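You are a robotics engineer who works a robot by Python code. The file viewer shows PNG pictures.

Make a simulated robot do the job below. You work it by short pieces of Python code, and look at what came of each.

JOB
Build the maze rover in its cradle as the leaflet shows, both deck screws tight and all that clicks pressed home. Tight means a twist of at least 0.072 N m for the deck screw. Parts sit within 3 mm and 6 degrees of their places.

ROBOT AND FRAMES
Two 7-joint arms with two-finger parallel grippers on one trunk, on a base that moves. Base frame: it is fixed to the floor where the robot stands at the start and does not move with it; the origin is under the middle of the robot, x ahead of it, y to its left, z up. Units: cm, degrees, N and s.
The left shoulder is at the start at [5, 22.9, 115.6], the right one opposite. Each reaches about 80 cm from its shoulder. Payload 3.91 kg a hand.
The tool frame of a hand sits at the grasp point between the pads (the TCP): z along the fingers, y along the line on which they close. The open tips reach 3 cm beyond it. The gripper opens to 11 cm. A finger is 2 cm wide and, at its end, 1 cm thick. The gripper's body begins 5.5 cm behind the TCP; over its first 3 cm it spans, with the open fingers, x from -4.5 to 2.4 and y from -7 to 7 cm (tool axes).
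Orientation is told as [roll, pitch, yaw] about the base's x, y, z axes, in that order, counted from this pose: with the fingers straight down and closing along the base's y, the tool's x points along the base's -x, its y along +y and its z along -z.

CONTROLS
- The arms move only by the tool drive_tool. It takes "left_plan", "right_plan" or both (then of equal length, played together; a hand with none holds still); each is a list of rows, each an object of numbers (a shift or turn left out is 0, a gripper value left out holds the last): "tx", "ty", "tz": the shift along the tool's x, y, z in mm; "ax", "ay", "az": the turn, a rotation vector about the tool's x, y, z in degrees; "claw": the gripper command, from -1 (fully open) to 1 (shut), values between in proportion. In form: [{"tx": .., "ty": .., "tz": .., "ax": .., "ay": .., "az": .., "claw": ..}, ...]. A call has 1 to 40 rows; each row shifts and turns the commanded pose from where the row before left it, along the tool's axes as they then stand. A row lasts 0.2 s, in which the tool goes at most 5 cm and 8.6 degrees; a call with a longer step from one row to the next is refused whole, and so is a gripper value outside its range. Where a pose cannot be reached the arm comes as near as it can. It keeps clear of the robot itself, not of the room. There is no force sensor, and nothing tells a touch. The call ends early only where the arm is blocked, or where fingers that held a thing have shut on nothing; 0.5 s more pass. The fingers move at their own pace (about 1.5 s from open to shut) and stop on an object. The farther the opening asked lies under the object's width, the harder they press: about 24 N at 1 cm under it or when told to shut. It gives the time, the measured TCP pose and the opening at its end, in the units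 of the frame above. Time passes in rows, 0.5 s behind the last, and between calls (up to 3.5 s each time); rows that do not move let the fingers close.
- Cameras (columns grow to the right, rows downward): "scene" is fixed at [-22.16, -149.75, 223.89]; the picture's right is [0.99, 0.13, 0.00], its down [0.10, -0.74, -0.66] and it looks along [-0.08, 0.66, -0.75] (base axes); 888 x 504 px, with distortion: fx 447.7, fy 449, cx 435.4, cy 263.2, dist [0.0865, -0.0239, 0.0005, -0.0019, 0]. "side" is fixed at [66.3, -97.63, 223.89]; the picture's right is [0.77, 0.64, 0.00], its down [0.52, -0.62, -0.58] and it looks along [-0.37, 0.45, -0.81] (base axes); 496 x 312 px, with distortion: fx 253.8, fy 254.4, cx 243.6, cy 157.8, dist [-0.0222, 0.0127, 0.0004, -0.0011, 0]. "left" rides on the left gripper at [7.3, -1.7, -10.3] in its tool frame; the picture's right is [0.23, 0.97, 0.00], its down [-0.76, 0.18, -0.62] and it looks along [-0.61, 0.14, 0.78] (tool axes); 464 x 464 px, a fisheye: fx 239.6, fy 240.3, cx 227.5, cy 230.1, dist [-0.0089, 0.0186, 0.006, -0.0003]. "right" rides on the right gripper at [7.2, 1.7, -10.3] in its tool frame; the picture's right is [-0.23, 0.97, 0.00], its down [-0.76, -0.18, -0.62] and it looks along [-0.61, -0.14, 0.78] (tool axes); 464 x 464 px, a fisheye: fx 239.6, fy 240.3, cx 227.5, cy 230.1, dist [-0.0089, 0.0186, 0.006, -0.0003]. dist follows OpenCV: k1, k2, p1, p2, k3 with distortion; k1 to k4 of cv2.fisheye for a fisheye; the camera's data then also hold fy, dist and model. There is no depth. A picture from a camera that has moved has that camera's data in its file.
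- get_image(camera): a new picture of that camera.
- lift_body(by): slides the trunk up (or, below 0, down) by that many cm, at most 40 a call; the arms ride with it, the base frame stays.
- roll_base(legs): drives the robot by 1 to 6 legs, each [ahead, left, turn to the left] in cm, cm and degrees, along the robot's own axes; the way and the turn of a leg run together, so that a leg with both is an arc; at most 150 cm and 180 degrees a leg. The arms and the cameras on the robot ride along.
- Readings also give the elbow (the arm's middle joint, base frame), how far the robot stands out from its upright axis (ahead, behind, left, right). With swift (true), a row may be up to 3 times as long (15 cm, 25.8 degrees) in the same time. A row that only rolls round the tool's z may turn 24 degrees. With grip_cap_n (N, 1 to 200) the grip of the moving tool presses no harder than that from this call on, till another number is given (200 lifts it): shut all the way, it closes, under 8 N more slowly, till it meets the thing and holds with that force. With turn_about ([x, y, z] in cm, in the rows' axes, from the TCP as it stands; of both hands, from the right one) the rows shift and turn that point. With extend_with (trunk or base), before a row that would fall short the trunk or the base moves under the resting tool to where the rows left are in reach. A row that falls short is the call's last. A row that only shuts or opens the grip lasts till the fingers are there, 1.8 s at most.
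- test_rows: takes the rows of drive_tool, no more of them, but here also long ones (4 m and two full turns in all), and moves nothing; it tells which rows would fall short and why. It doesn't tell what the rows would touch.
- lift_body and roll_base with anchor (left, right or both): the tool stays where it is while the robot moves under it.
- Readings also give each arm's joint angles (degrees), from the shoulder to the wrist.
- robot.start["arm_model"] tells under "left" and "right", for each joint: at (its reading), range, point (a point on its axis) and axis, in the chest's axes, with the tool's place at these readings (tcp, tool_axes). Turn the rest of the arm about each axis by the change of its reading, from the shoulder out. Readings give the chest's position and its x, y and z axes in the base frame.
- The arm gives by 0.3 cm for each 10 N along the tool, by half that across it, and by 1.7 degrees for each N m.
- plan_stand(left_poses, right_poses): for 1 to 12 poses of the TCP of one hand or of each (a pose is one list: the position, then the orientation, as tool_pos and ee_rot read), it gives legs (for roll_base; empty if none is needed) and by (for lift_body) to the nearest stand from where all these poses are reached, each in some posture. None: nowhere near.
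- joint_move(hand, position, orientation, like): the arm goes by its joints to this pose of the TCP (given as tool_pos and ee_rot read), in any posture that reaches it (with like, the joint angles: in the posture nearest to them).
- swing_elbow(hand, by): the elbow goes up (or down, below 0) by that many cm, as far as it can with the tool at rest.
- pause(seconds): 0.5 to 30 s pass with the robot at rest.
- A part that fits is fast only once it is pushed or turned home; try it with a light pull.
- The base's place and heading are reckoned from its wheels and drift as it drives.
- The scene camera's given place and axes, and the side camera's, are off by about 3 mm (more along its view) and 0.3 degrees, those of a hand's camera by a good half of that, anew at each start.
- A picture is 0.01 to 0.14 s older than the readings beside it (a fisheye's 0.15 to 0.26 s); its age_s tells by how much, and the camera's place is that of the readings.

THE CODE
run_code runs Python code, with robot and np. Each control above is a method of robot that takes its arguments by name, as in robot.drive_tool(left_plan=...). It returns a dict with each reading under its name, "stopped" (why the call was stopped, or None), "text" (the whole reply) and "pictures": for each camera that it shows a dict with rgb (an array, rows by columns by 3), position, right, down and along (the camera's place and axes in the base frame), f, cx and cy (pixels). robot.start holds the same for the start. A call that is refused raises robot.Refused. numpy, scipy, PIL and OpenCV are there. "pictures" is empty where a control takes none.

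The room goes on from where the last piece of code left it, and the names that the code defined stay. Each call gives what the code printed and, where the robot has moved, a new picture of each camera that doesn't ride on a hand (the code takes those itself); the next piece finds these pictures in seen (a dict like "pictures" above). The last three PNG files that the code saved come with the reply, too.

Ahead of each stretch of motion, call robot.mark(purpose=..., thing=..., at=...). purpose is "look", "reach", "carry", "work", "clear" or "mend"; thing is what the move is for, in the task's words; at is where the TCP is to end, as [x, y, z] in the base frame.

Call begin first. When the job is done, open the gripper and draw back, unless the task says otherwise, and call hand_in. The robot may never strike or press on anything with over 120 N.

Request:
begin()

```text
The code runs in /workdir/runs/start0.
t: 0.0
left_tool_pos: [32.32, 26.32, 115.17]
left_ee_rot: [0.0, 0.0, 0.0]
left_finger_gap: 11.0
left_joint angles: [-13.8, 125.0, 39.2, 122.0, -50.1, 88.6, -132.1]
left_elbow: [11.16, 47.61, 133.44]
right_tool_pos: [46.73, -9.62, 106.52]
right_ee_rot: [0.0, 0.0, 0.0]
right_finger_gap: 11.0
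right_joint angles: [92.9, 27.2, -76.1, 93.0, -86.5, 105.0, -113.4]
right_elbow: [33.43, -35.61, 117.51]
trunk travel left (down, up): [-37.6, 12.7]
robot x, y, heading: [-0.01, 0.03, -0.1]
stands out: [51.2, 29.5, 54.9, 42.0]
chest position: [-0.0, 0.03, 115.64]
chest axes: [[1.0, 0.0, 0.0], [0.0, 1.0, 0.0], [0.0, 0.0, 1.0]]
at 0 s; pictures: scene, side
```

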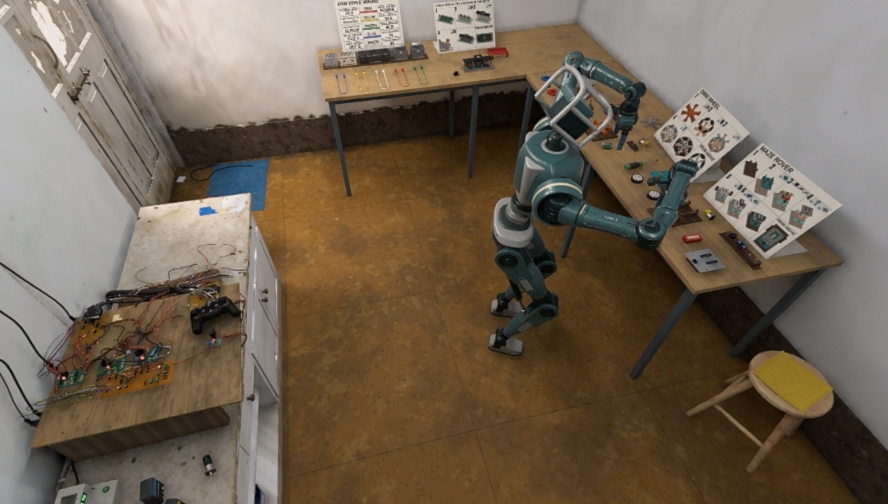

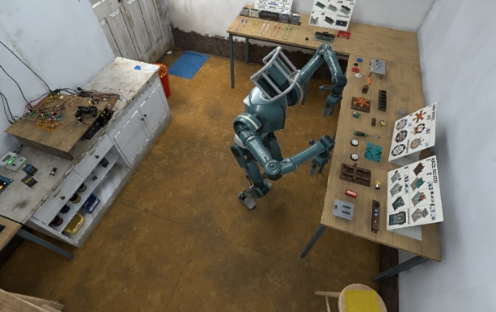

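```python
from PIL import Image
import cv2, json
print(robot.start.keys())
print(robot.start['arm_model'])
def save(p,name,scale=1,crop=None):
    im=Image.fromarray(p['rgb'] if isinstance(p,dict) else p)
    if crop: im=im.crop(crop)
    if scale!=1: im=im.resize((int(im.width*scale),int(im.height*scale)),Image.LANCZOS)
    im.save(name)
r=robot.get_image(camera='right'); print(r.keys(), r['text'])
R0=r['pictures']['right']; print({k:v for k,v in R0.items() if k!='rgb'})
L0=robot.get_image(camera='left')['pictures']['left']
save(R0,'r.png',2); save(L0,'l.png',2)
save(robot.start['pictures']['scene'],'s.png',4,(600,70,860,300))
```

```text
dict_keys(['stopped', 'text', 't', 'left_tool_pos', 'left_ee_rot', 'left_finger_gap', 'left_joint angles', 'left_elbow', 'right_tool_pos', 'right_ee_rot', 'right_finger_gap', 'right_joint angles', 'right_elbow', 'trunk travel left (down, up)', 'robot x, y, heading', 'stands out', 'chest position', 'chest axes', 'pictures', 'arm_model'])
{'left': {'at': [-13.78, 124.98, 39.22, 121.97, -50.13, 88.59, -132.13], 'range': [[-66.0, 170.0], [-23.0, 147.0], [-147.0, 147.0], [2.0, 144.0], [-164.0, 164.0], [-115.0, 115.0], [-172.0, 172.0]], 'point': [[5.0, 16.46, 0.0], [5.0, 22.9, 0.0], [6.27, 30.52, 5.18], [10.98, 47.58, 17.9], [18.58, 41.46, 18.94], [32.26, 26.34, 18.44], [32.26, 26.34, 12.94]], 'axis': [[0.0, -1.0, 0.0], [0.9712, 0.0, -0.2382], [-0.1365, -0.8194, -0.5568], [0.4629, 0.4441, -0.7671], [-0.6707, 0.7414, 0.0245], [0.7416, 0.6709, 0.0002], [-0.0002, 0.0, 1.0]], 'slides': [False, False, False, False, False, False, False], 'tcp': [32.27, 26.34, -0.56], 'tool_axes': [[-1.0, -0.0001, -0.0002], [-0.0001, 1.0, 0.0], [0.0002, 0.0, -1.0]]}, 'right': {'at': [92.93, 27.24, -76.12, 93.02, -86.49, 105.04, -113.44], 'range': [[-66.0, 170.0],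 [-23.0, 147.0], [-147.0, 147.0], [2.0, 144.0], [-164.0, 164.0], [-115.0, 115.0], [-172.0, 172.0]], 'point': [[5.0, -16.46, 0.0], [5.0, -22.9, 0.0], [13.26, -27.16, 0.42], [33.39, -35.36, 1.93], [38.9, -27.68, 4.54], [46.73, -9.6, 9.83], [46.73, -9.6, 4.33]], 'axis': [[0.0, -1.0, 0.0], [0.051, 0.0, -0.9987], [0.888, -0.4576, 0.0454], [-0.1592, -0.2133, 0.9639], [0.3842, 0.8861, 0.2595], [-0.9175, 0.3978, 0.0], [0.0, 0.0, -1.0]], 'slides': [False, False, False, False, False, False, False], 'tcp': [46.73, -9.6, -9.17], 'tool_axes': [[-1.0, 0.0, 0.0], [0.0, 1.0, 0.0], [0.0, 0.0, -1.0]]}}
dict_keys(['stopped', 'text', 'taken', 'pictures']) taken
{'position': array([ 39.61,  -8.01, 116.72]), 'right': array([0.2269, 0.9739, 0.0025]), 'down': array([ 0.7611, -0.1788,  0.6234]), 'along': array([ 0.6077, -0.1395, -0.7819]), 'f': 239.6, 'cx': 227.5, 'cy': 230.1, 'fy': 240.3, 'dist': array([-0.0089,  0.0186,  0.006 , -0.0003]), 'model': 'fisheye', 'age_s': 0.175}
at 0 s; pictures: r.png, l.png, s.png
```

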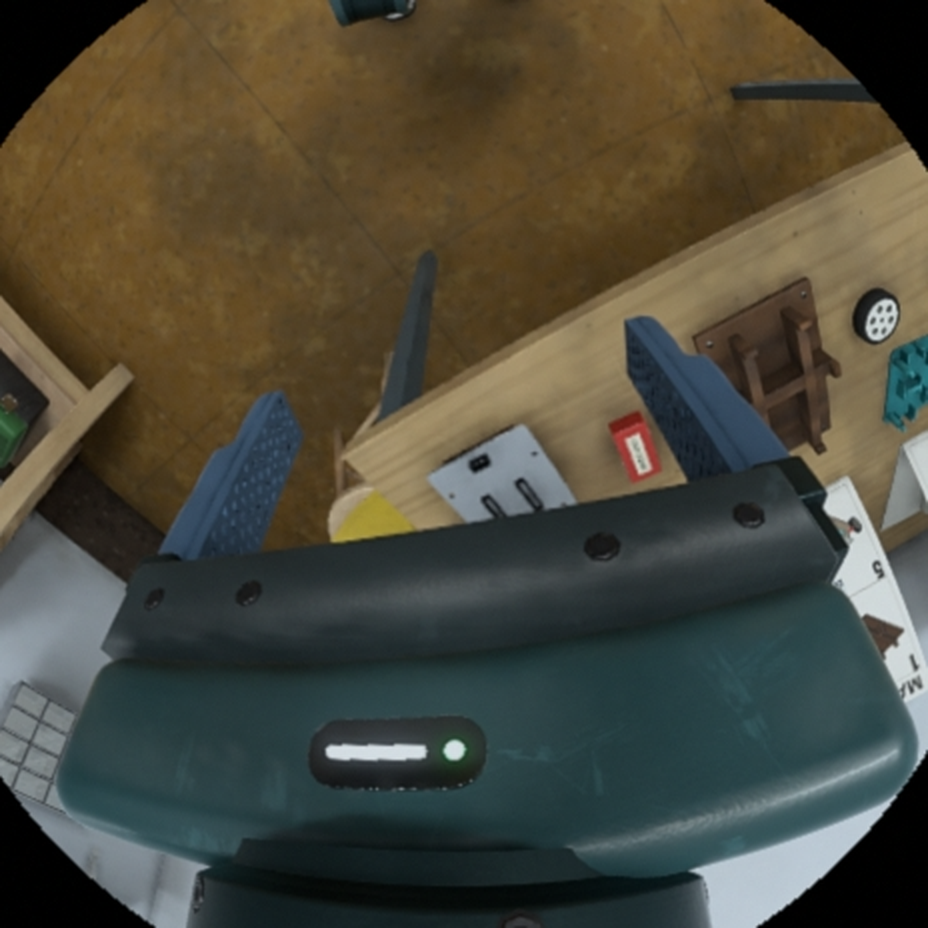

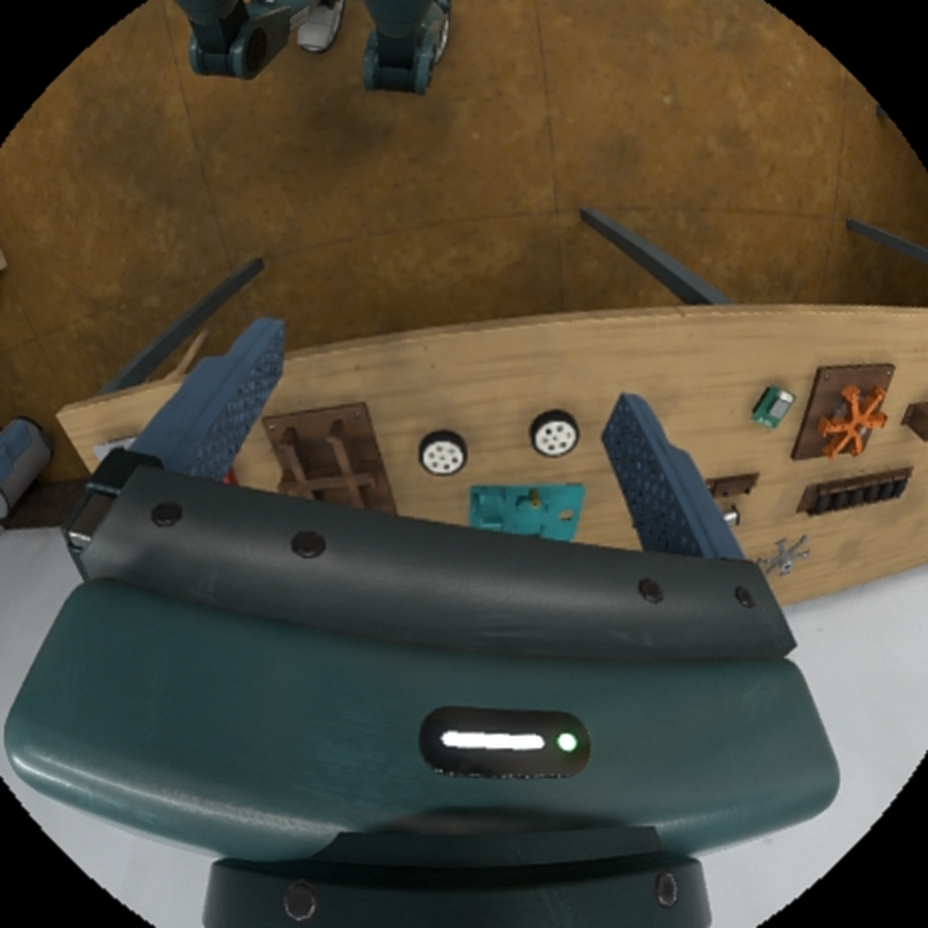

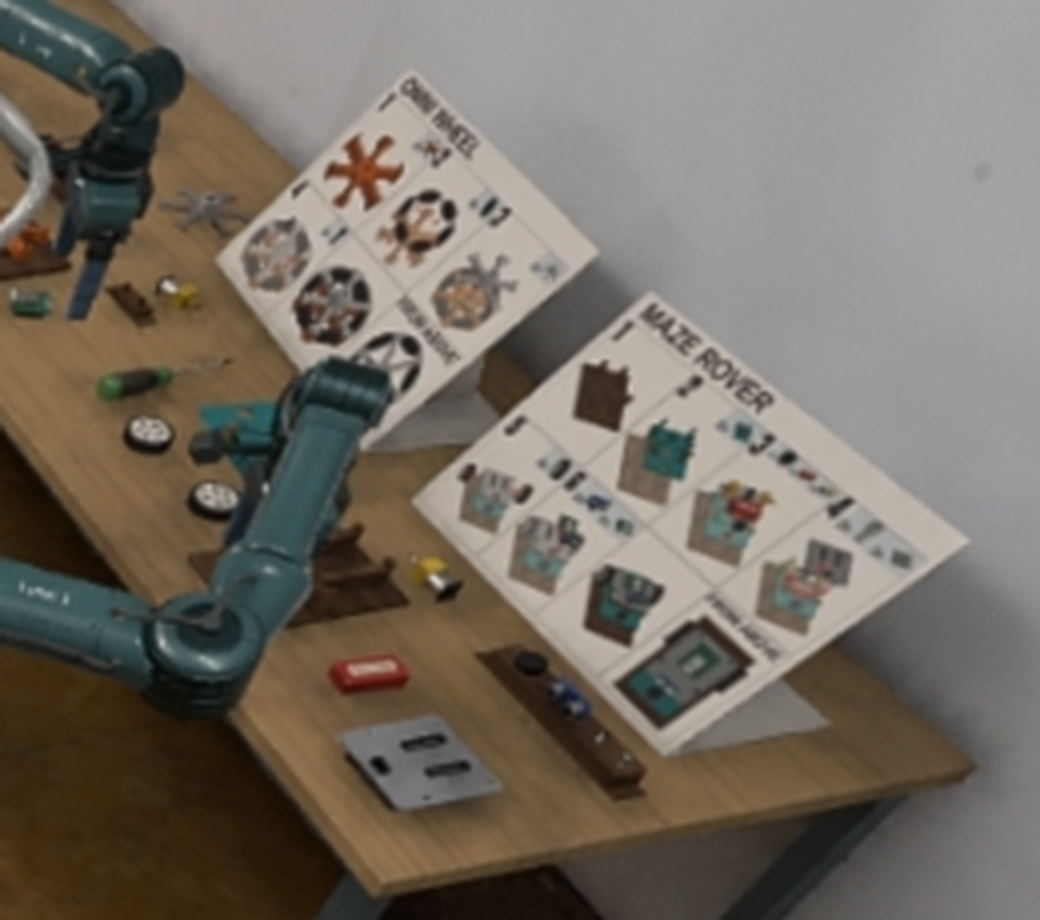

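```python
from scipy.spatial.transform import Rotation as Rot
S0=robot.start['pictures']['scene']; D0=robot.start['pictures']['side']
print({k:v for k,v in S0.items() if k!='rgb'})
def Kmat(p): return np.array([[p['f'],0,p['cx']],[0,p.get('fy',p['f']),p['cy']],[0,0,1.]])
def camR(p):
    M=np.array([p['right'],p['down'],p['along']],float).T
    u,s,vt=np.linalg.svd(M); return u@vt
def proj(p,X):
    X=np.asarray(X,float); sh=X.shape[:-1]
    c=(X.reshape(-1,3)-p['position'])@camR(p)
    d=np.array(p['dist'],float)
    if p.get('model')=='fisheye':
        r=np.hypot(c[:,0],c[:,1]); th=np.arctan2(r,c[:,2])
        td=th*(1+d[0]*th**2+d[1]*th**4+d[2]*th**6+d[3]*th**8)
        x=c[:,0]/np.maximum(r,1e-9)*td; y=c[:,1]/np.maximum(r,1e-9)*td
    else:
        a=c[:,0]/c[:,2]; b=c[:,1]/c[:,2]; r2=a*a+b*b
        k=1+d[0]*r2+d[1]*r2**2+d[4]*r2**3
        x=a*k+2*d[2]*a*b+d[3]*(r2+2*a*a); y=b*k+d[2]*(r2+2*b*b)+2*d[3]*a*b
    return np.stack([p['f']*x+p['cx'],p['fy']*y+p['cy']],-1).reshape(sh+(2,))
def ray(p,uv):
    uv=np.asarray(uv,float).reshape(-1,2); d=np.array(p['dist'],float)
    if p.get('model')=='fisheye':
        x=(uv[:,0]-p['cx'])/p['f']; y=(uv[:,1]-p['cy'])/p['fy']; td=np.hypot(x,y); th=td.copy()
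        for _ in range(20):
            f=th*(1+d[0]*th**2+d[1]*th**4+d[2]*th**6+d[3]*th**8)-td
            th-=f/(1+3*d[0]*th**2+5*d[1]*th**4+7*d[2]*th**6+9*d[3]*th**8)
        s=np.sin(th)/np.maximum(td,1e-9); c=np.stack([x*s,y*s,np.cos(th)],-1)
    else:
        n=cv2.undistortPoints(uv.reshape(-1,1,2),Kmat(p),d).reshape(-1,2)
        c=np.c_[n,np.ones(len(n))]; c/=np.linalg.norm(c,axis=1)[:,None]
    return c@camR(p).T
def onz(p,uv,z):
    r=ray(p,uv); t=(z-p['position'][2])/r[:,2]
    return (p['position']+r*t[:,None]).squeeze()
def tri(*obs):
    A=np.zeros((3,3)); b=np.zeros(3)
    for p,uv in obs:
        r=ray(p,uv)[0]; M=np.eye(3)-np.outer(r,r); A+=M; b+=M@p['position']
    X=np.linalg.solve(A,b)
    return X,[np.round(proj(p,X)-np.array(uv),1).tolist() for p,uv in obs]
np.set_printoptions(precision=2,suppress=True,linewidth=150)
# table corner
print(tri((S0,(600+378/4-.5,70+889/4-.5)),(R0,(343/2-.5,457/2-.5)),(L0,(57/2-.5,415/2-.5)),(D0,(321,222.5))))
print(tri((S0,(600+214/4-.5,70+495/4-.5)),(R0,(881/2-.5,320/2-.5)),(L0,(442/2-.5,457/2-.5))))
save(D0,'d.png',6,(310,90,460,250))
save(S0,'s2.png',9,(698,138,848,264))
```

```text
{'position': array([ -22.16, -149.75,  223.89]), 'right': array([0.9918, 0.1276, 0.    ]), 'down': array([ 0.0953, -0.741 , -0.6647]), 'along': array([-0.0848,  0.6593, -0.7471]), 'f': 447.7, 'cx': 435.4, 'cy': 263.2, 'fy': 449.0, 'dist': array([ 0.0865, -0.0239,  0.0005, -0.0019,  0.    ]), 'model': 'radial', 'age_s': 0.031}
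(array([ 65.28, -25.26,  80.15]), [[-0.6, 0.9], [0.6, 1.2], [0.0, 0.7], [-0.2, -0.4]])
(array([58.61, 30.78, 82.92]), [[-1.7, 2.0], [3.0, 0.9], [-0.4, 2.9]])
at 0 s; pictures: d.png, s2.png
```

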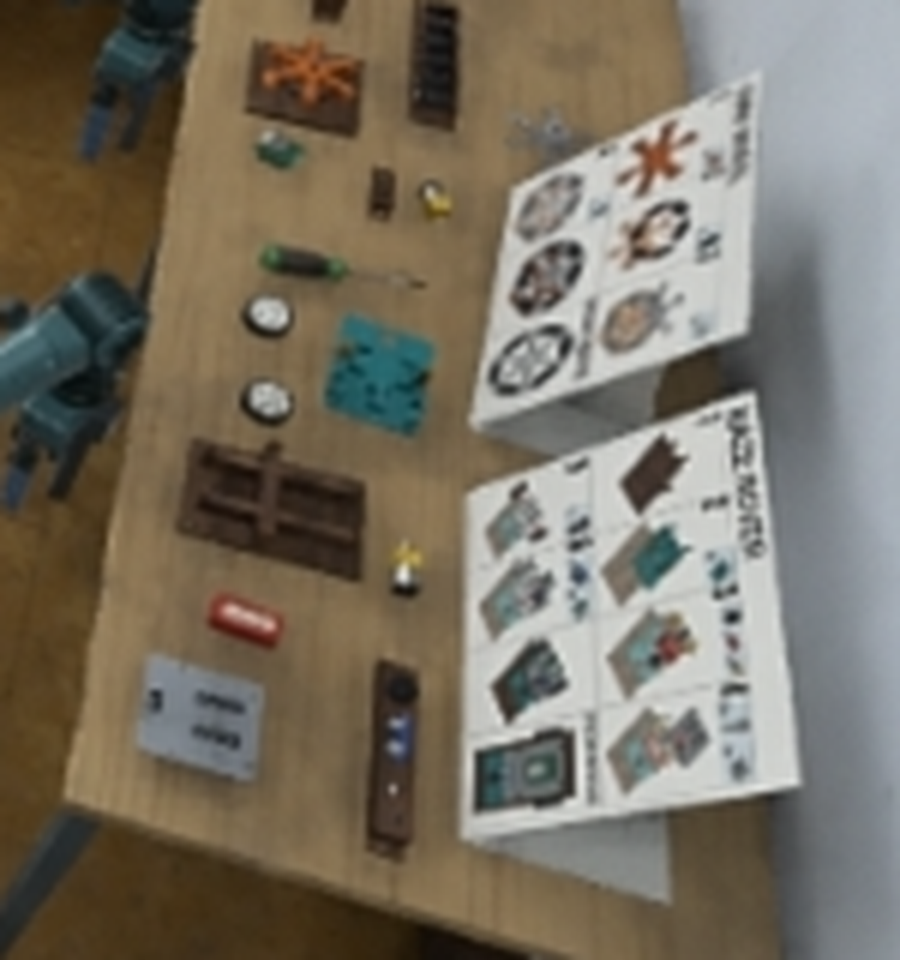

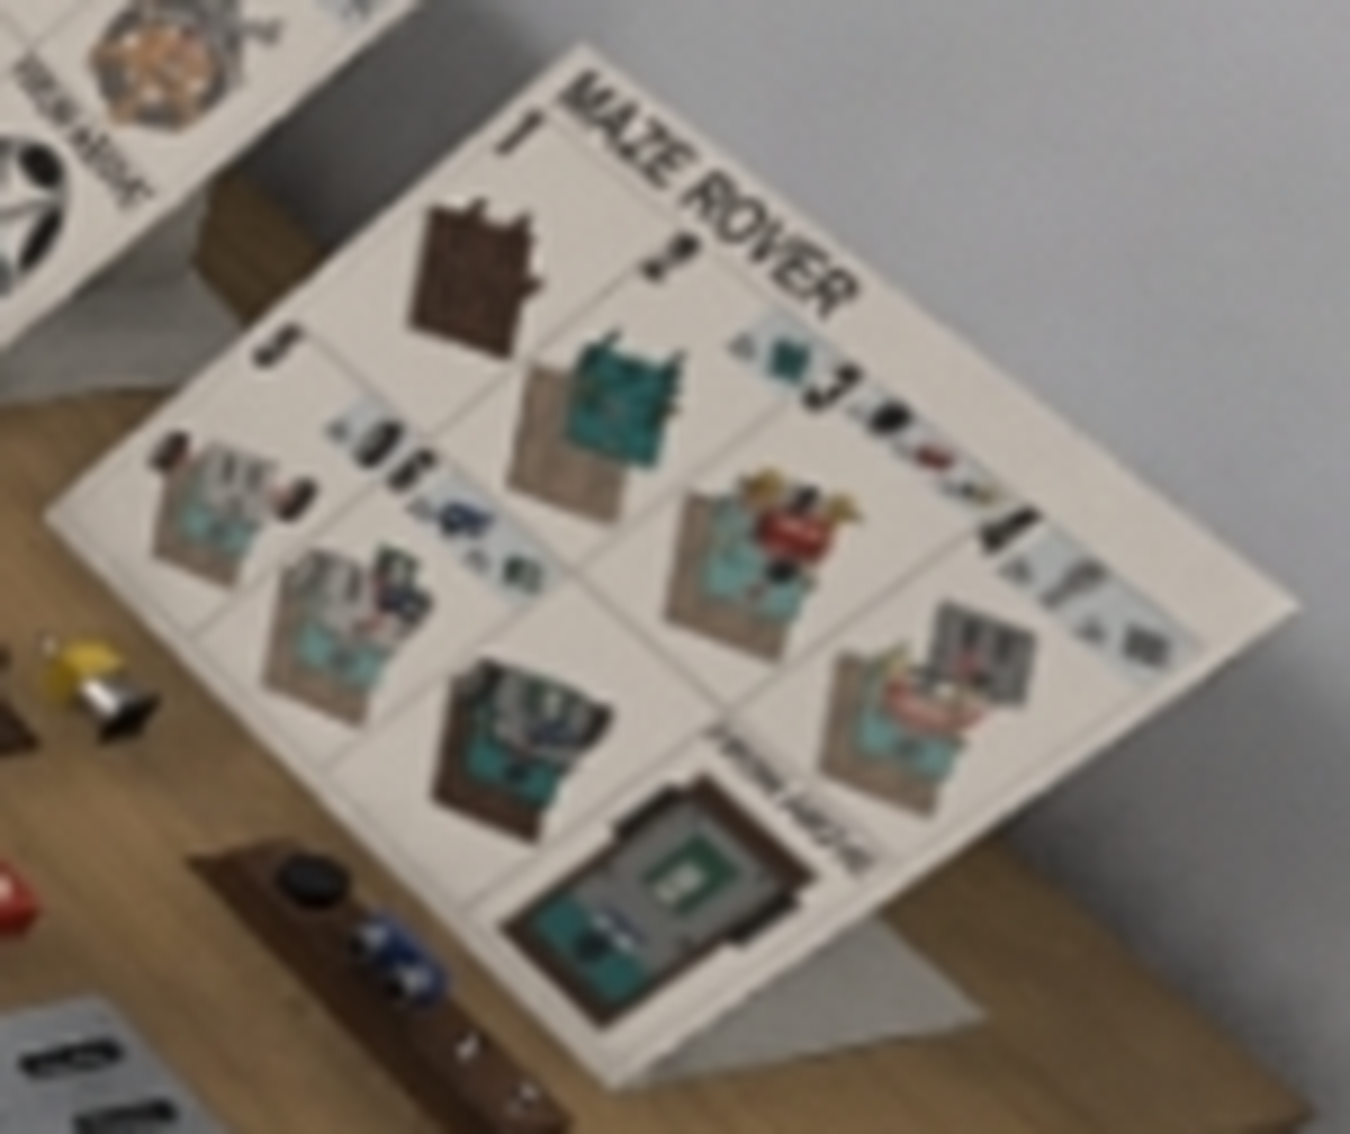

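```python
from PIL import ImageDraw
def ortho(p,c,z,w,h,ppc,ang=0,grid=5,lab=True):
    # view from above: picture up = direction ang (deg from +x), picture right = ang-90
    a=np.radians(ang); up=np.array([np.cos(a),np.sin(a)]); rt=np.array([np.sin(a),-np.cos(a)])
    W,H=int(w*ppc),int(h*ppc)
    jj,ii=np.meshgrid(np.arange(W),np.arange(H))
    XY=np.array(c[:2],float)+((jj-W/2)/ppc)[...,None]*rt-((ii-H/2)/ppc)[...,None]*up
    X=np.concatenate([XY,np.full((H,W,1),z)],-1)
    uv=proj(p,X).astype(np.float32)
    im=Image.fromarray(cv2.remap(p['rgb'],uv[...,0],uv[...,1],cv2.INTER_CUBIC))
    if grid:
        d=ImageDraw.Draw(im,'RGBA')
        cu=np.dot(c[:2],up); cr=np.dot(c[:2],-rt)
        for g in np.arange(np.ceil((cu-h/2)/grid)*grid,cu+h/2,grid):
            y=H/2-(g-cu)*ppc; d.line([(0,y),(W,y)],fill=(255,255,0,60)); d.text((2,y),f'{g:g}',fill=(255,0,255,255))
        for g in np.arange(np.ceil((cr-w/2)/grid)*grid,cr+w/2,grid):
            x=W/2-(g-cr)*ppc; d.line([(x,0),(x,H)],fill=(255,255,0,60)); d.text((x+1,2),f'{g:g}',fill=(255,0,255,255))
    return im
def avgpic(cam,n=8):
    ps=[robot.get_image(camera=cam)['pictures'][cam] for _ in range(n)]
    p=dict(ps[-1]); p['f32']=np.mean([q['rgb'].astype(np.float32) for q in ps],0); p['rgb']=np.clip(p['f32']+.5,0,255).astype(np.uint8); return p
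S0=avgpic('scene'); D0=avgpic('side'); R0=avgpic('right'); L0=avgpic('left')
ortho(S0,(75,25),80,130,100,9,grid=10).save('a.png')
ortho(D0,(75,25),80,130,100,9,grid=10).save('b.png')
ortho(L0,(75,25),80,130,100,9,grid=10).save('c.png')
def s4(x,y): return (600+x/4-.5,70+y/4-.5)
def d6(x,y): return (310+x/6-.5,90+y/6-.5)
for a,b in [((650,291),(756,392)),((970,541),(802,786)),((664,755),(462,839)),((412,501),(466,494))]:
    print(tri((S0,s4(*a)),(D0,d6(*b))))
```

```text
(array([ 95.69,  38.08, 108.67]), [[0.4, 1.3], [0.2, -1.0]])
(array([110.3 ,  -0.72, 108.6 ]), [[0.6, 1.0], [0.0, -0.9]])
(array([96.41, -5.74, 82.83]), [[0.7, 1.1], [0.0, -0.9]])
(array([81.48, 32.13, 83.5 ]), [[0.5, 1.2], [0.1, -0.9]])
at 0 s; pictures: a.png, b.png, c.png
```

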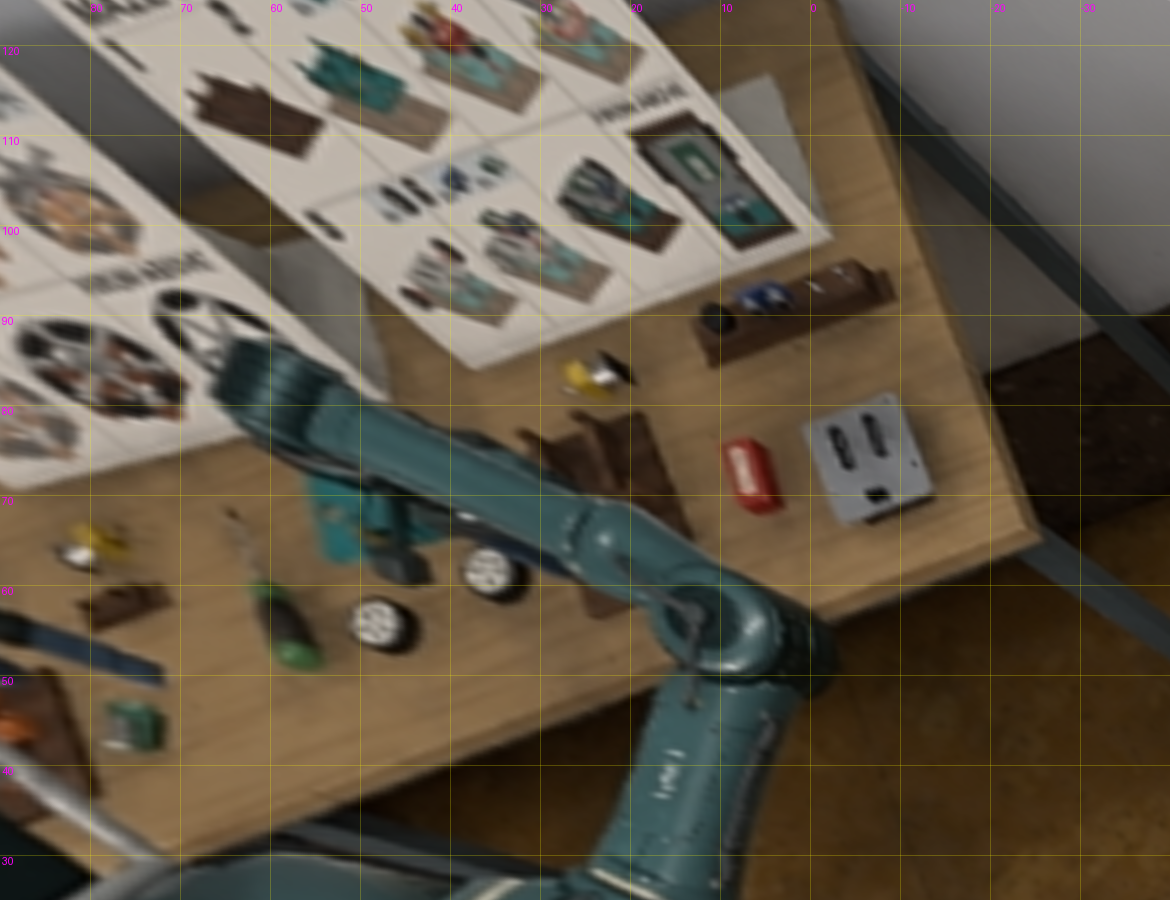

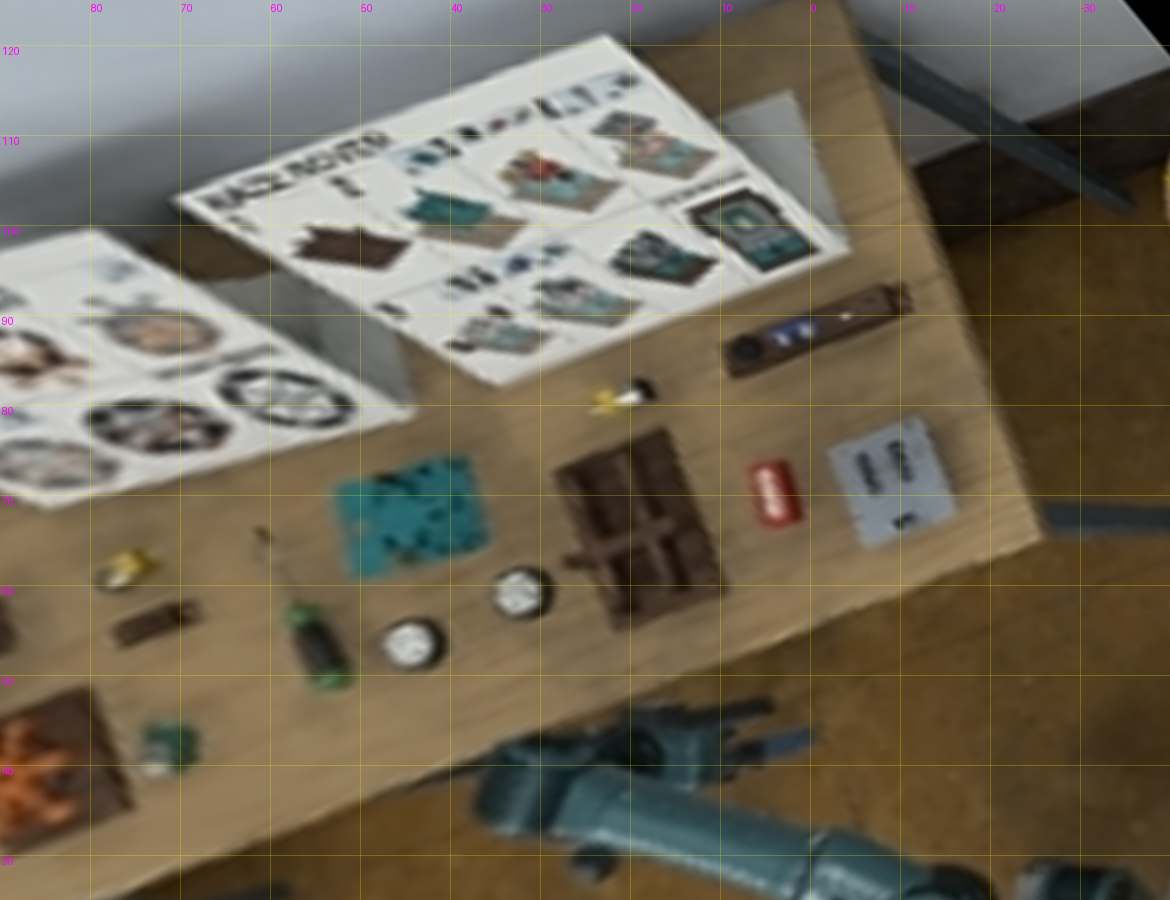

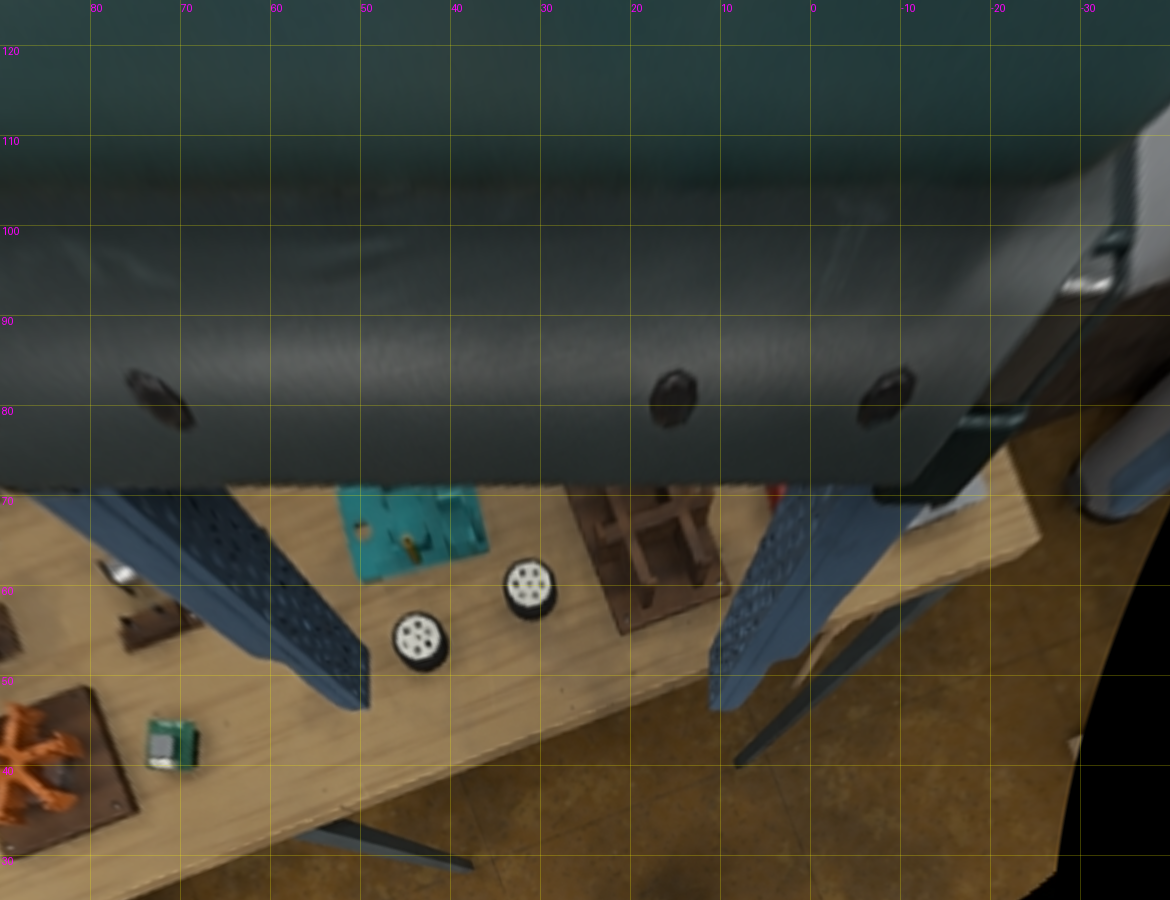

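```python
import time
AM=robot.start['arm_model']
RB=np.diag([-1.,1,-1])
def rpy2R(e): return Rot.from_euler('xyz',e,degrees=True).as_matrix()@RB
def R2rpy(R): return Rot.from_matrix(R@RB.T).as_euler('xyz',degrees=True)
def rv(v): return Rot.from_rotvec(np.radians(np.array(v,float))).as_matrix()
def fk(h,q,full=False):
    m=AM[h]; R=np.eye(3); t=np.zeros(3); P=[];A=[]
    for i in range(7):
        a=np.array(m['axis'][i]); a=a/np.linalg.norm(a); p=np.array(m['point'][i])
        P.append(R@p+t); A.append(R@a)
        Ri=rv(a*(q[i]-m['at'][i])); t=R@(p-Ri@p)+t; R=R@Ri
    pos=R@np.array(m['tcp'])+t; Rt=R@np.array(m['tool_axes']).T
    return (pos,Rt,np.array(P),np.array(A)) if full else (pos,Rt)
for h in ['left','right']:
    p,R,P,A=fk(h,np.zeros(7),True); print(h,p,R,P,A,sep='\n')
# table edge from the left picture
pts=onz(L0,[(57/2-.5,414/2-.5),(290/2-.5,355/2-.5),(500/2-.5,321/2-.5),(680/2-.5,308/2-.5),(900/2-.5,311/2-.5)],80); print(pts)
print(np.degrees(np.arctan(np.polyfit(pts[:,1],pts[:,0],1)[0])))
print('knee',tri((S0,(535,280)),(D0,(240,160))))
save(S0,'s.png',4,(460,130,720,390))
```

```text
left
[  5.01  22.89 -80.01]
[[-1. -0. -0.]
 [-0.  1. -0.]
 [ 0. -0. -1.]]
[[  5.    16.46   0.  ]
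 [  5.    22.9    0.  ]
 [  5.    22.9   -9.3 ]
 [  6.99  22.9  -31.  ]
 [  5.    22.9  -40.61]
 [  5.    22.89 -61.01]
 [  5.    22.9  -66.51]]
[[ 0. -1.  0.]
 [ 1.  0. -0.]
 [ 0.  0.  1.]
 [ 0. -1.  0.]
 [-0.  0.  1.]
 [ 0. -1.  0.]
 [ 0.  0.  1.]]
right
[  4.99 -22.9  -80.  ]
[[-1.  0. -0.]
 [ 0.  1.  0.]
 [ 0.  0. -1.]]
[[  5.   -16.46   0.  ]
 [  5.   -22.9    0.  ]
 [  5.   -22.9   -9.3 ]
 [  7.   -22.9  -31.  ]
 [  4.99 -22.9  -40.6 ]
 [  4.99 -22.9  -61.  ]
 [  4.99 -22.9  -66.5 ]]
[[ 0. -1.  0.]
 [-1.  0.  0.]
 [-0.  0. -1.]
 [-0. -1. -0.]
 [-0.  0. -1.]
 [-0. -1. -0.]
 [-0.  0. -1.]]
[[ 64.94 -25.26  80.  ]
 [ 50.08  12.03  80.  ]
 [ 41.69  33.12  80.  ]
 [ 34.72  51.3   80.  ]
 [ 22.59  83.83  80.  ]]
-21.245859991280277
knee (array([  2.49, -25.94,  82.77]), [[-1.9, -6.0], [-0.7, 3.8]])
at 0 s; pictures: s.png
```

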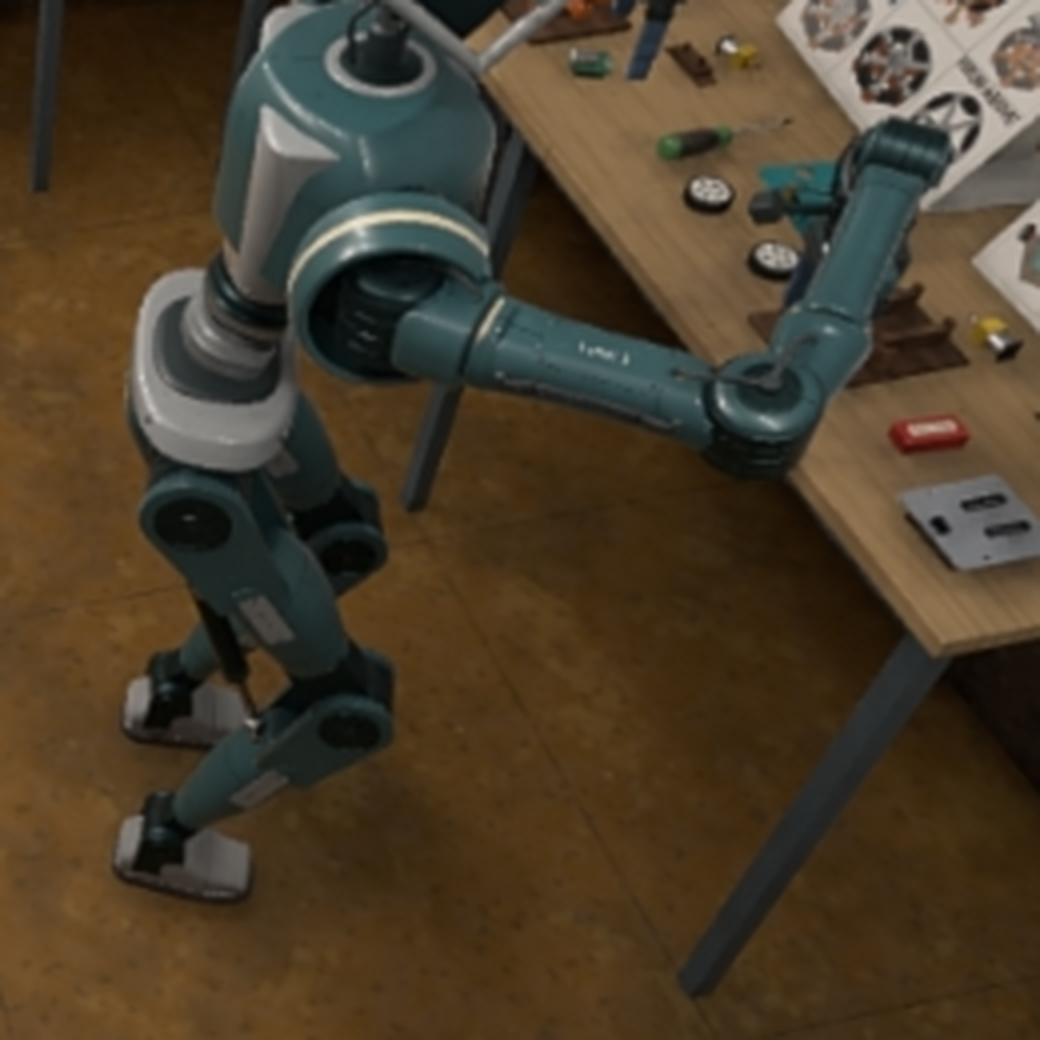

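```python
ANG=21.3
RW=rv([0,0,ANG])   # work frame -> base
def W2B(p): return np.asarray(p,float)@RW.T
def B2W(p): return np.asarray(p,float)@RW
def picW(p):
    q=dict(p)
    for k in ['position','right','down','along']: q[k]=B2W(p[k])
    return q
SW,DW,RW0,LW0=map(picW,(S0,D0,R0,L0))
print('legs',onz(SW,(460+417/4,130+505/4),0),onz(SW,(460+695/4,130+990/4),0))
print('edge',B2W(pts))
print('knee',tri((S0,(460+392/4,130+700/4)),(L0,(235/2,72/2))))
ortho(DW,(78,5),80,110,65,11,grid=5).save('a.png')
ortho(SW,(78,5),80,110,65,11,grid=5).save('b.png')
def P6(u,v,z,yaw=0): return list(W2B([u,v,z]))+[0,0,ANG+yaw]
print(robot.plan_stand(left_poses=[P6(85,48,83),P6(65,50,83),P6(68,-7,88),P6(79,16,83)],right_poses=[P6(82,-40,85),P6(63,-35,83),P6(68,-7,88),P6(83,-10,83)]))
```

```text
legs [58.98 46.93  0.  ] [ 56.84 -43.47   0.  ]
edge [[ 51.33 -47.13  80.  ]
 [ 51.03  -6.98  80.  ]
 [ 50.87  15.71  80.  ]
 [ 50.98  35.18  80.  ]
 [ 51.5   69.9   80.  ]]
knee (array([ 19.67, -12.28,  46.4 ]), [[-1.7, -0.5], [-0.9, 2.3]])
{'stopped': None, 'text': 'legs: [[30.0, 22.5, 0.0], [0.0, 0.0, 15.0]]\nby: -10.0', 'legs': [[30.0, 22.5, 0.0], [0.0, 0.0, 15.0]], 'by': -10.0, 'pictures': {}}
at 0 s; pictures: scene, side, a.png, b.png
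```

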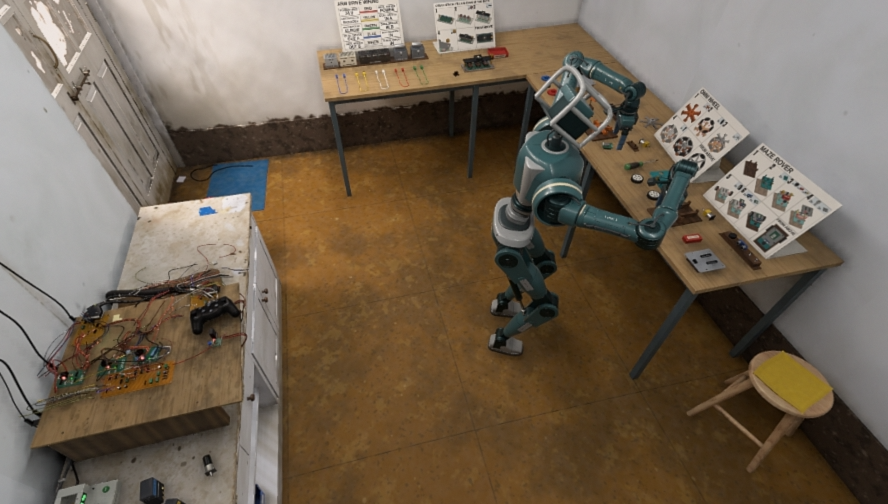

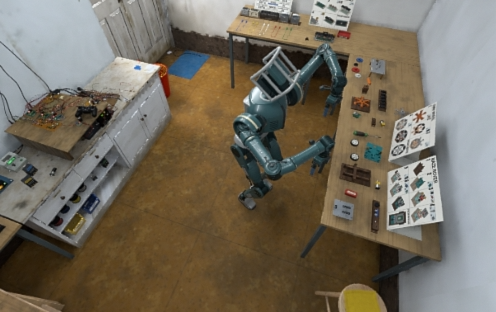

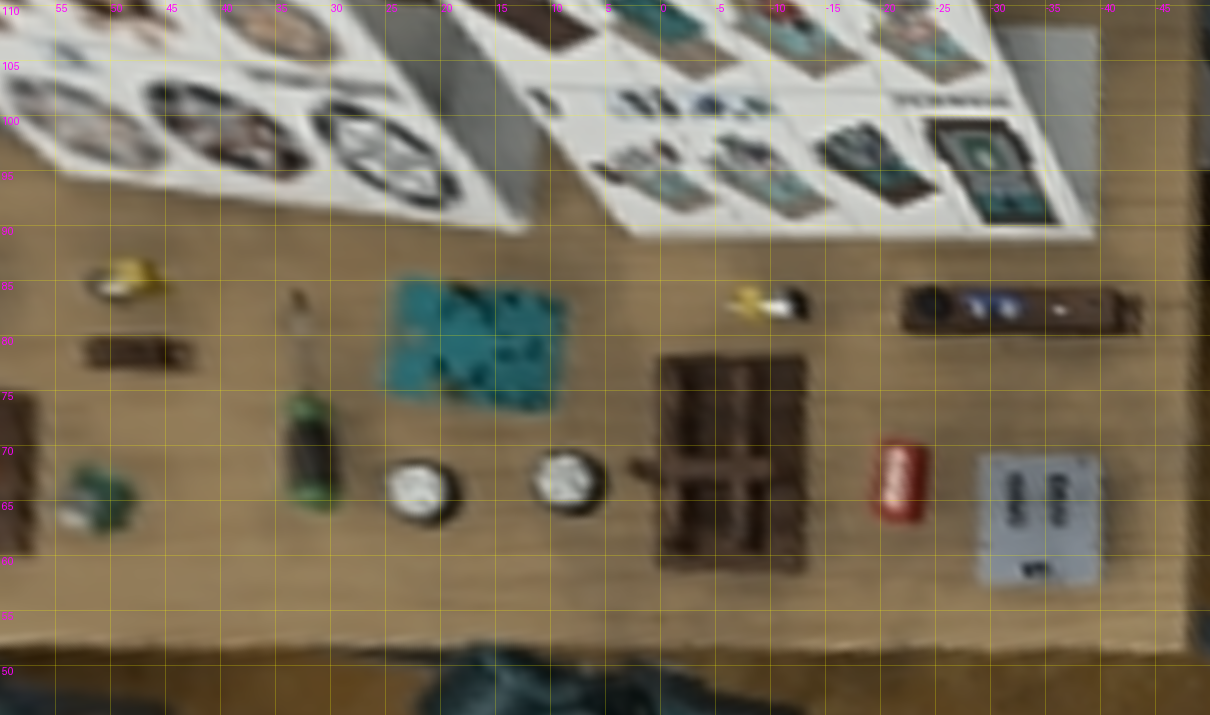

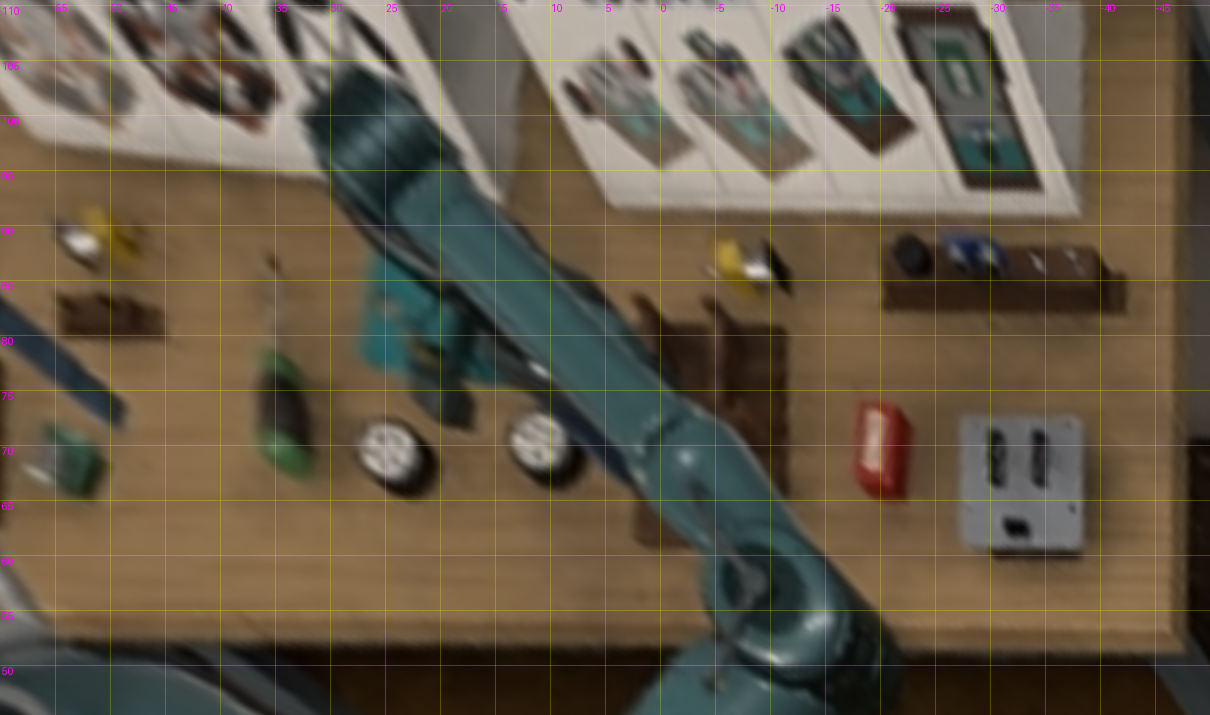

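```python
from scipy.spatial.transform import Slerp
ST=dict(robot.start)
def upd(r):
    for k,v in r.items():
        if k not in('pictures',): ST[k]=v
def pose(h):  # measured pose in work frame
    return B2W(ST[h+'_tool_pos']), RW.T@rpy2R(ST[h+'_ee_rot'])
def ori(yaw=0,pitch=0,roll=0):
    # pitch>0: fingers point forward (away from the camera side)
    return rv([0,0,yaw])@rv([0,-pitch,0])@rv([roll,0,0])@RB
def rows_from(p0,R0,seq):
    rows=[]; p,R=p0,R0
    for s in seq:
        t=R.T@(s[0]-p)*10; a=np.degrees(Rot.from_matrix(R.T@s[1]).as_rotvec())
        d=dict(tx=t[0],ty=t[1],tz=t[2],ax=a[0],ay=a[1],az=a[2]); d={k:float(v) for k,v in d.items()}
        if len(s)>2 and s[2] is not None: d['claw']=float(np.clip(1-2*s[2]/11.0,-1,1))
        rows.append(d); p,R=s[0],s[1]
    return rows
for h,sg in(('left',1),('right',-1)):
    p0,Rr=pose(h)
    seq=[(B2W([x,sg*22.9,83]),RW.T@ori(sg*30)) for x in np.arange(45,68,2)]
    r=robot.test_rows(**{h+'_plan':rows_from(p0,Rr,seq)}); print(r)
```

```text
{'stopped': None, 'text': 'left hand would fall short: row 1, 2, 3, 4, 5, 6, 7, 8, 9, 10, 11, 12 (row 1: joint 1, 2 at its end (1 is at the shoulder); short by 2.0 cm and 2.0 degrees; no clear posture reaches the last pose from here; it does with the base 10.0 cm ahead and 0.0 to the left; it does with the tool turned by [15.0, -26.0, 0.0] degrees about the base axes; with extend_with the robot looks for a place from which the rows are in reach)', 'left hand would fall short': 'row 1, 2, 3, 4, 5, 6, 7, 8, 9, 10, 11, 12 (row 1: joint 1, 2 at its end (1 is at the shoulder); short by 2.0 cm and 2.0 degrees; no clear posture reaches the last pose from here; it does with the base 10.0 cm ahead and 0.0 to the left; it does with the tool turned by [15.0, -26.0, 0.0] degrees about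 the base axes; with extend_with the robot looks for a place from which the rows are in reach)', 'pictures': {}}
{'stopped': None, 'text': 'right hand would fall short: row 12 (row 12: the arm is stretched; short by 2.1 cm and 0.0 degrees; no clear posture reaches the last pose from here; it does with the base 10.0 cm ahead and 0.0 to the left; it does with the tool turned by [8.0, -29.0, 0.0] degrees about the base axes; with extend_with the robot looks for a place from which the rows are in reach)', 'right hand would fall short': 'row 12 (row 12: the arm is stretched; short by 2.1 cm and 0.0 degrees; no clear posture reaches the last pose from here; it does with the base 10.0 cm ahead and 0.0 to the left; it does with the tool turned by [8.0, -29.0, 0.0] degrees about the base axes; with extend_with the robot looks for a place from which the rows are in reach)', 'pictures': {}}
at 0 s; pictures: scene, side
```

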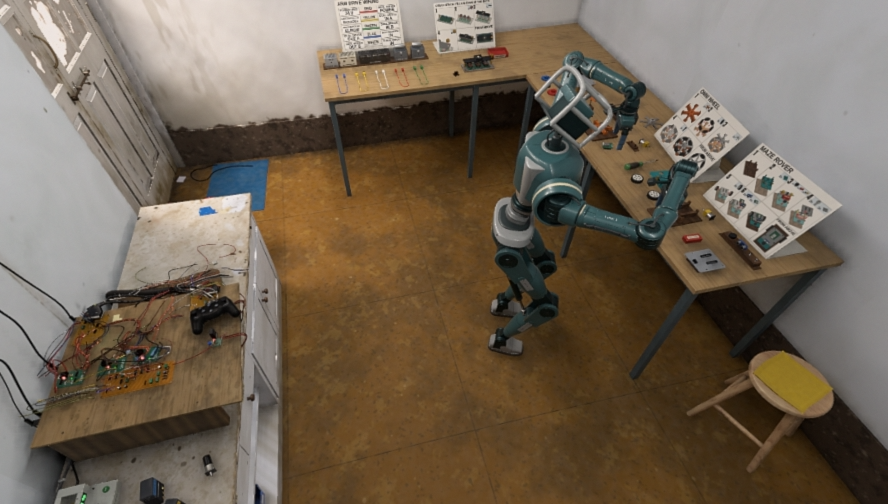

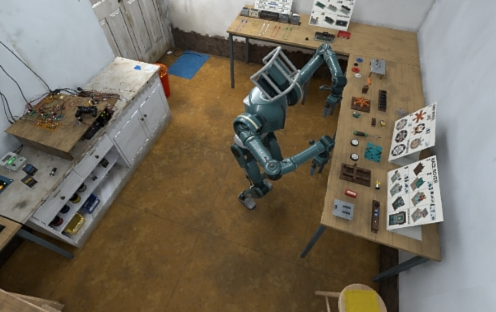

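```python
robot.mark(purpose='reach',thing='the maze rover parts and cradle',at=[float(x) for x in W2B([76.7,-9.6,106.5])])
r=robot.roll_base(legs=[[29.65,5.58,21.4]]); upd(r); print(r['text'])
PICS={}
def snap(h,name,n=6):
    p=picW(avgpic(h,n))
    if h in('left','right'): p['tp'],p['tR']=pose(h); p['gap']=ST[h+'_finger_gap']
    p['hand']=h; PICS[name]=p; return p
R1=snap('right','R1'); L1=snap('left','L1')
def show(p,name,scale=2):
    Image.fromarray(p['rgb']).resize((464*scale,464*scale),Image.LANCZOS).save(name)
show(R1,'r.png'); show(L1,'l.png')
print(pose('left'),pose('right'))
```

```text
t: 2.4
left_tool_pos: [48.53, 46.83, 115.15]
left_ee_rot: [-0.1, 0.1, 20.8]
left_finger_gap: 11.0
left_joint angles: [-13.8, 125.0, 39.2, 122.0, -50.1, 88.6, -132.1]
left_elbow: [21.05, 59.18, 133.48]
right_tool_pos: [74.77, 18.25, 106.5]
right_ee_rot: [0.1, 0.0, 20.7]
right_finger_gap: 11.0
right_joint angles: [92.9, 27.2, -76.1, 93.0, -86.5, 105.0, -113.4]
right_elbow: [71.37, -10.55, 117.48]
trunk travel left (down, up): [-37.6, 12.7]
robot x, y, heading: [27.27, 10.76, 20.8]
stands out: [51.3, 29.5, 54.9, 42.0]
chest position: [27.68, 10.75, 115.72]
chest axes: [[0.9357, 0.3527, -0.0003], [-0.3527, 0.9357, -0.0001], [0.0002, 0.0002, 1.0]]
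(array([ 62.23,  26.  , 115.15]), array([[-1.  ,  0.01, -0.  ],
       [ 0.01,  1.  , -0.  ],
       [ 0.  , -0.  , -1.  ]])) (array([ 76.29, -10.16, 106.5 ]), array([[-1.  ,  0.01,  0.  ],
       [ 0.01,  1.  ,  0.  ],
       [ 0.  ,  0.  , -1.  ]]))
at 2 s; pictures: scene, side, r.png, l.png
```

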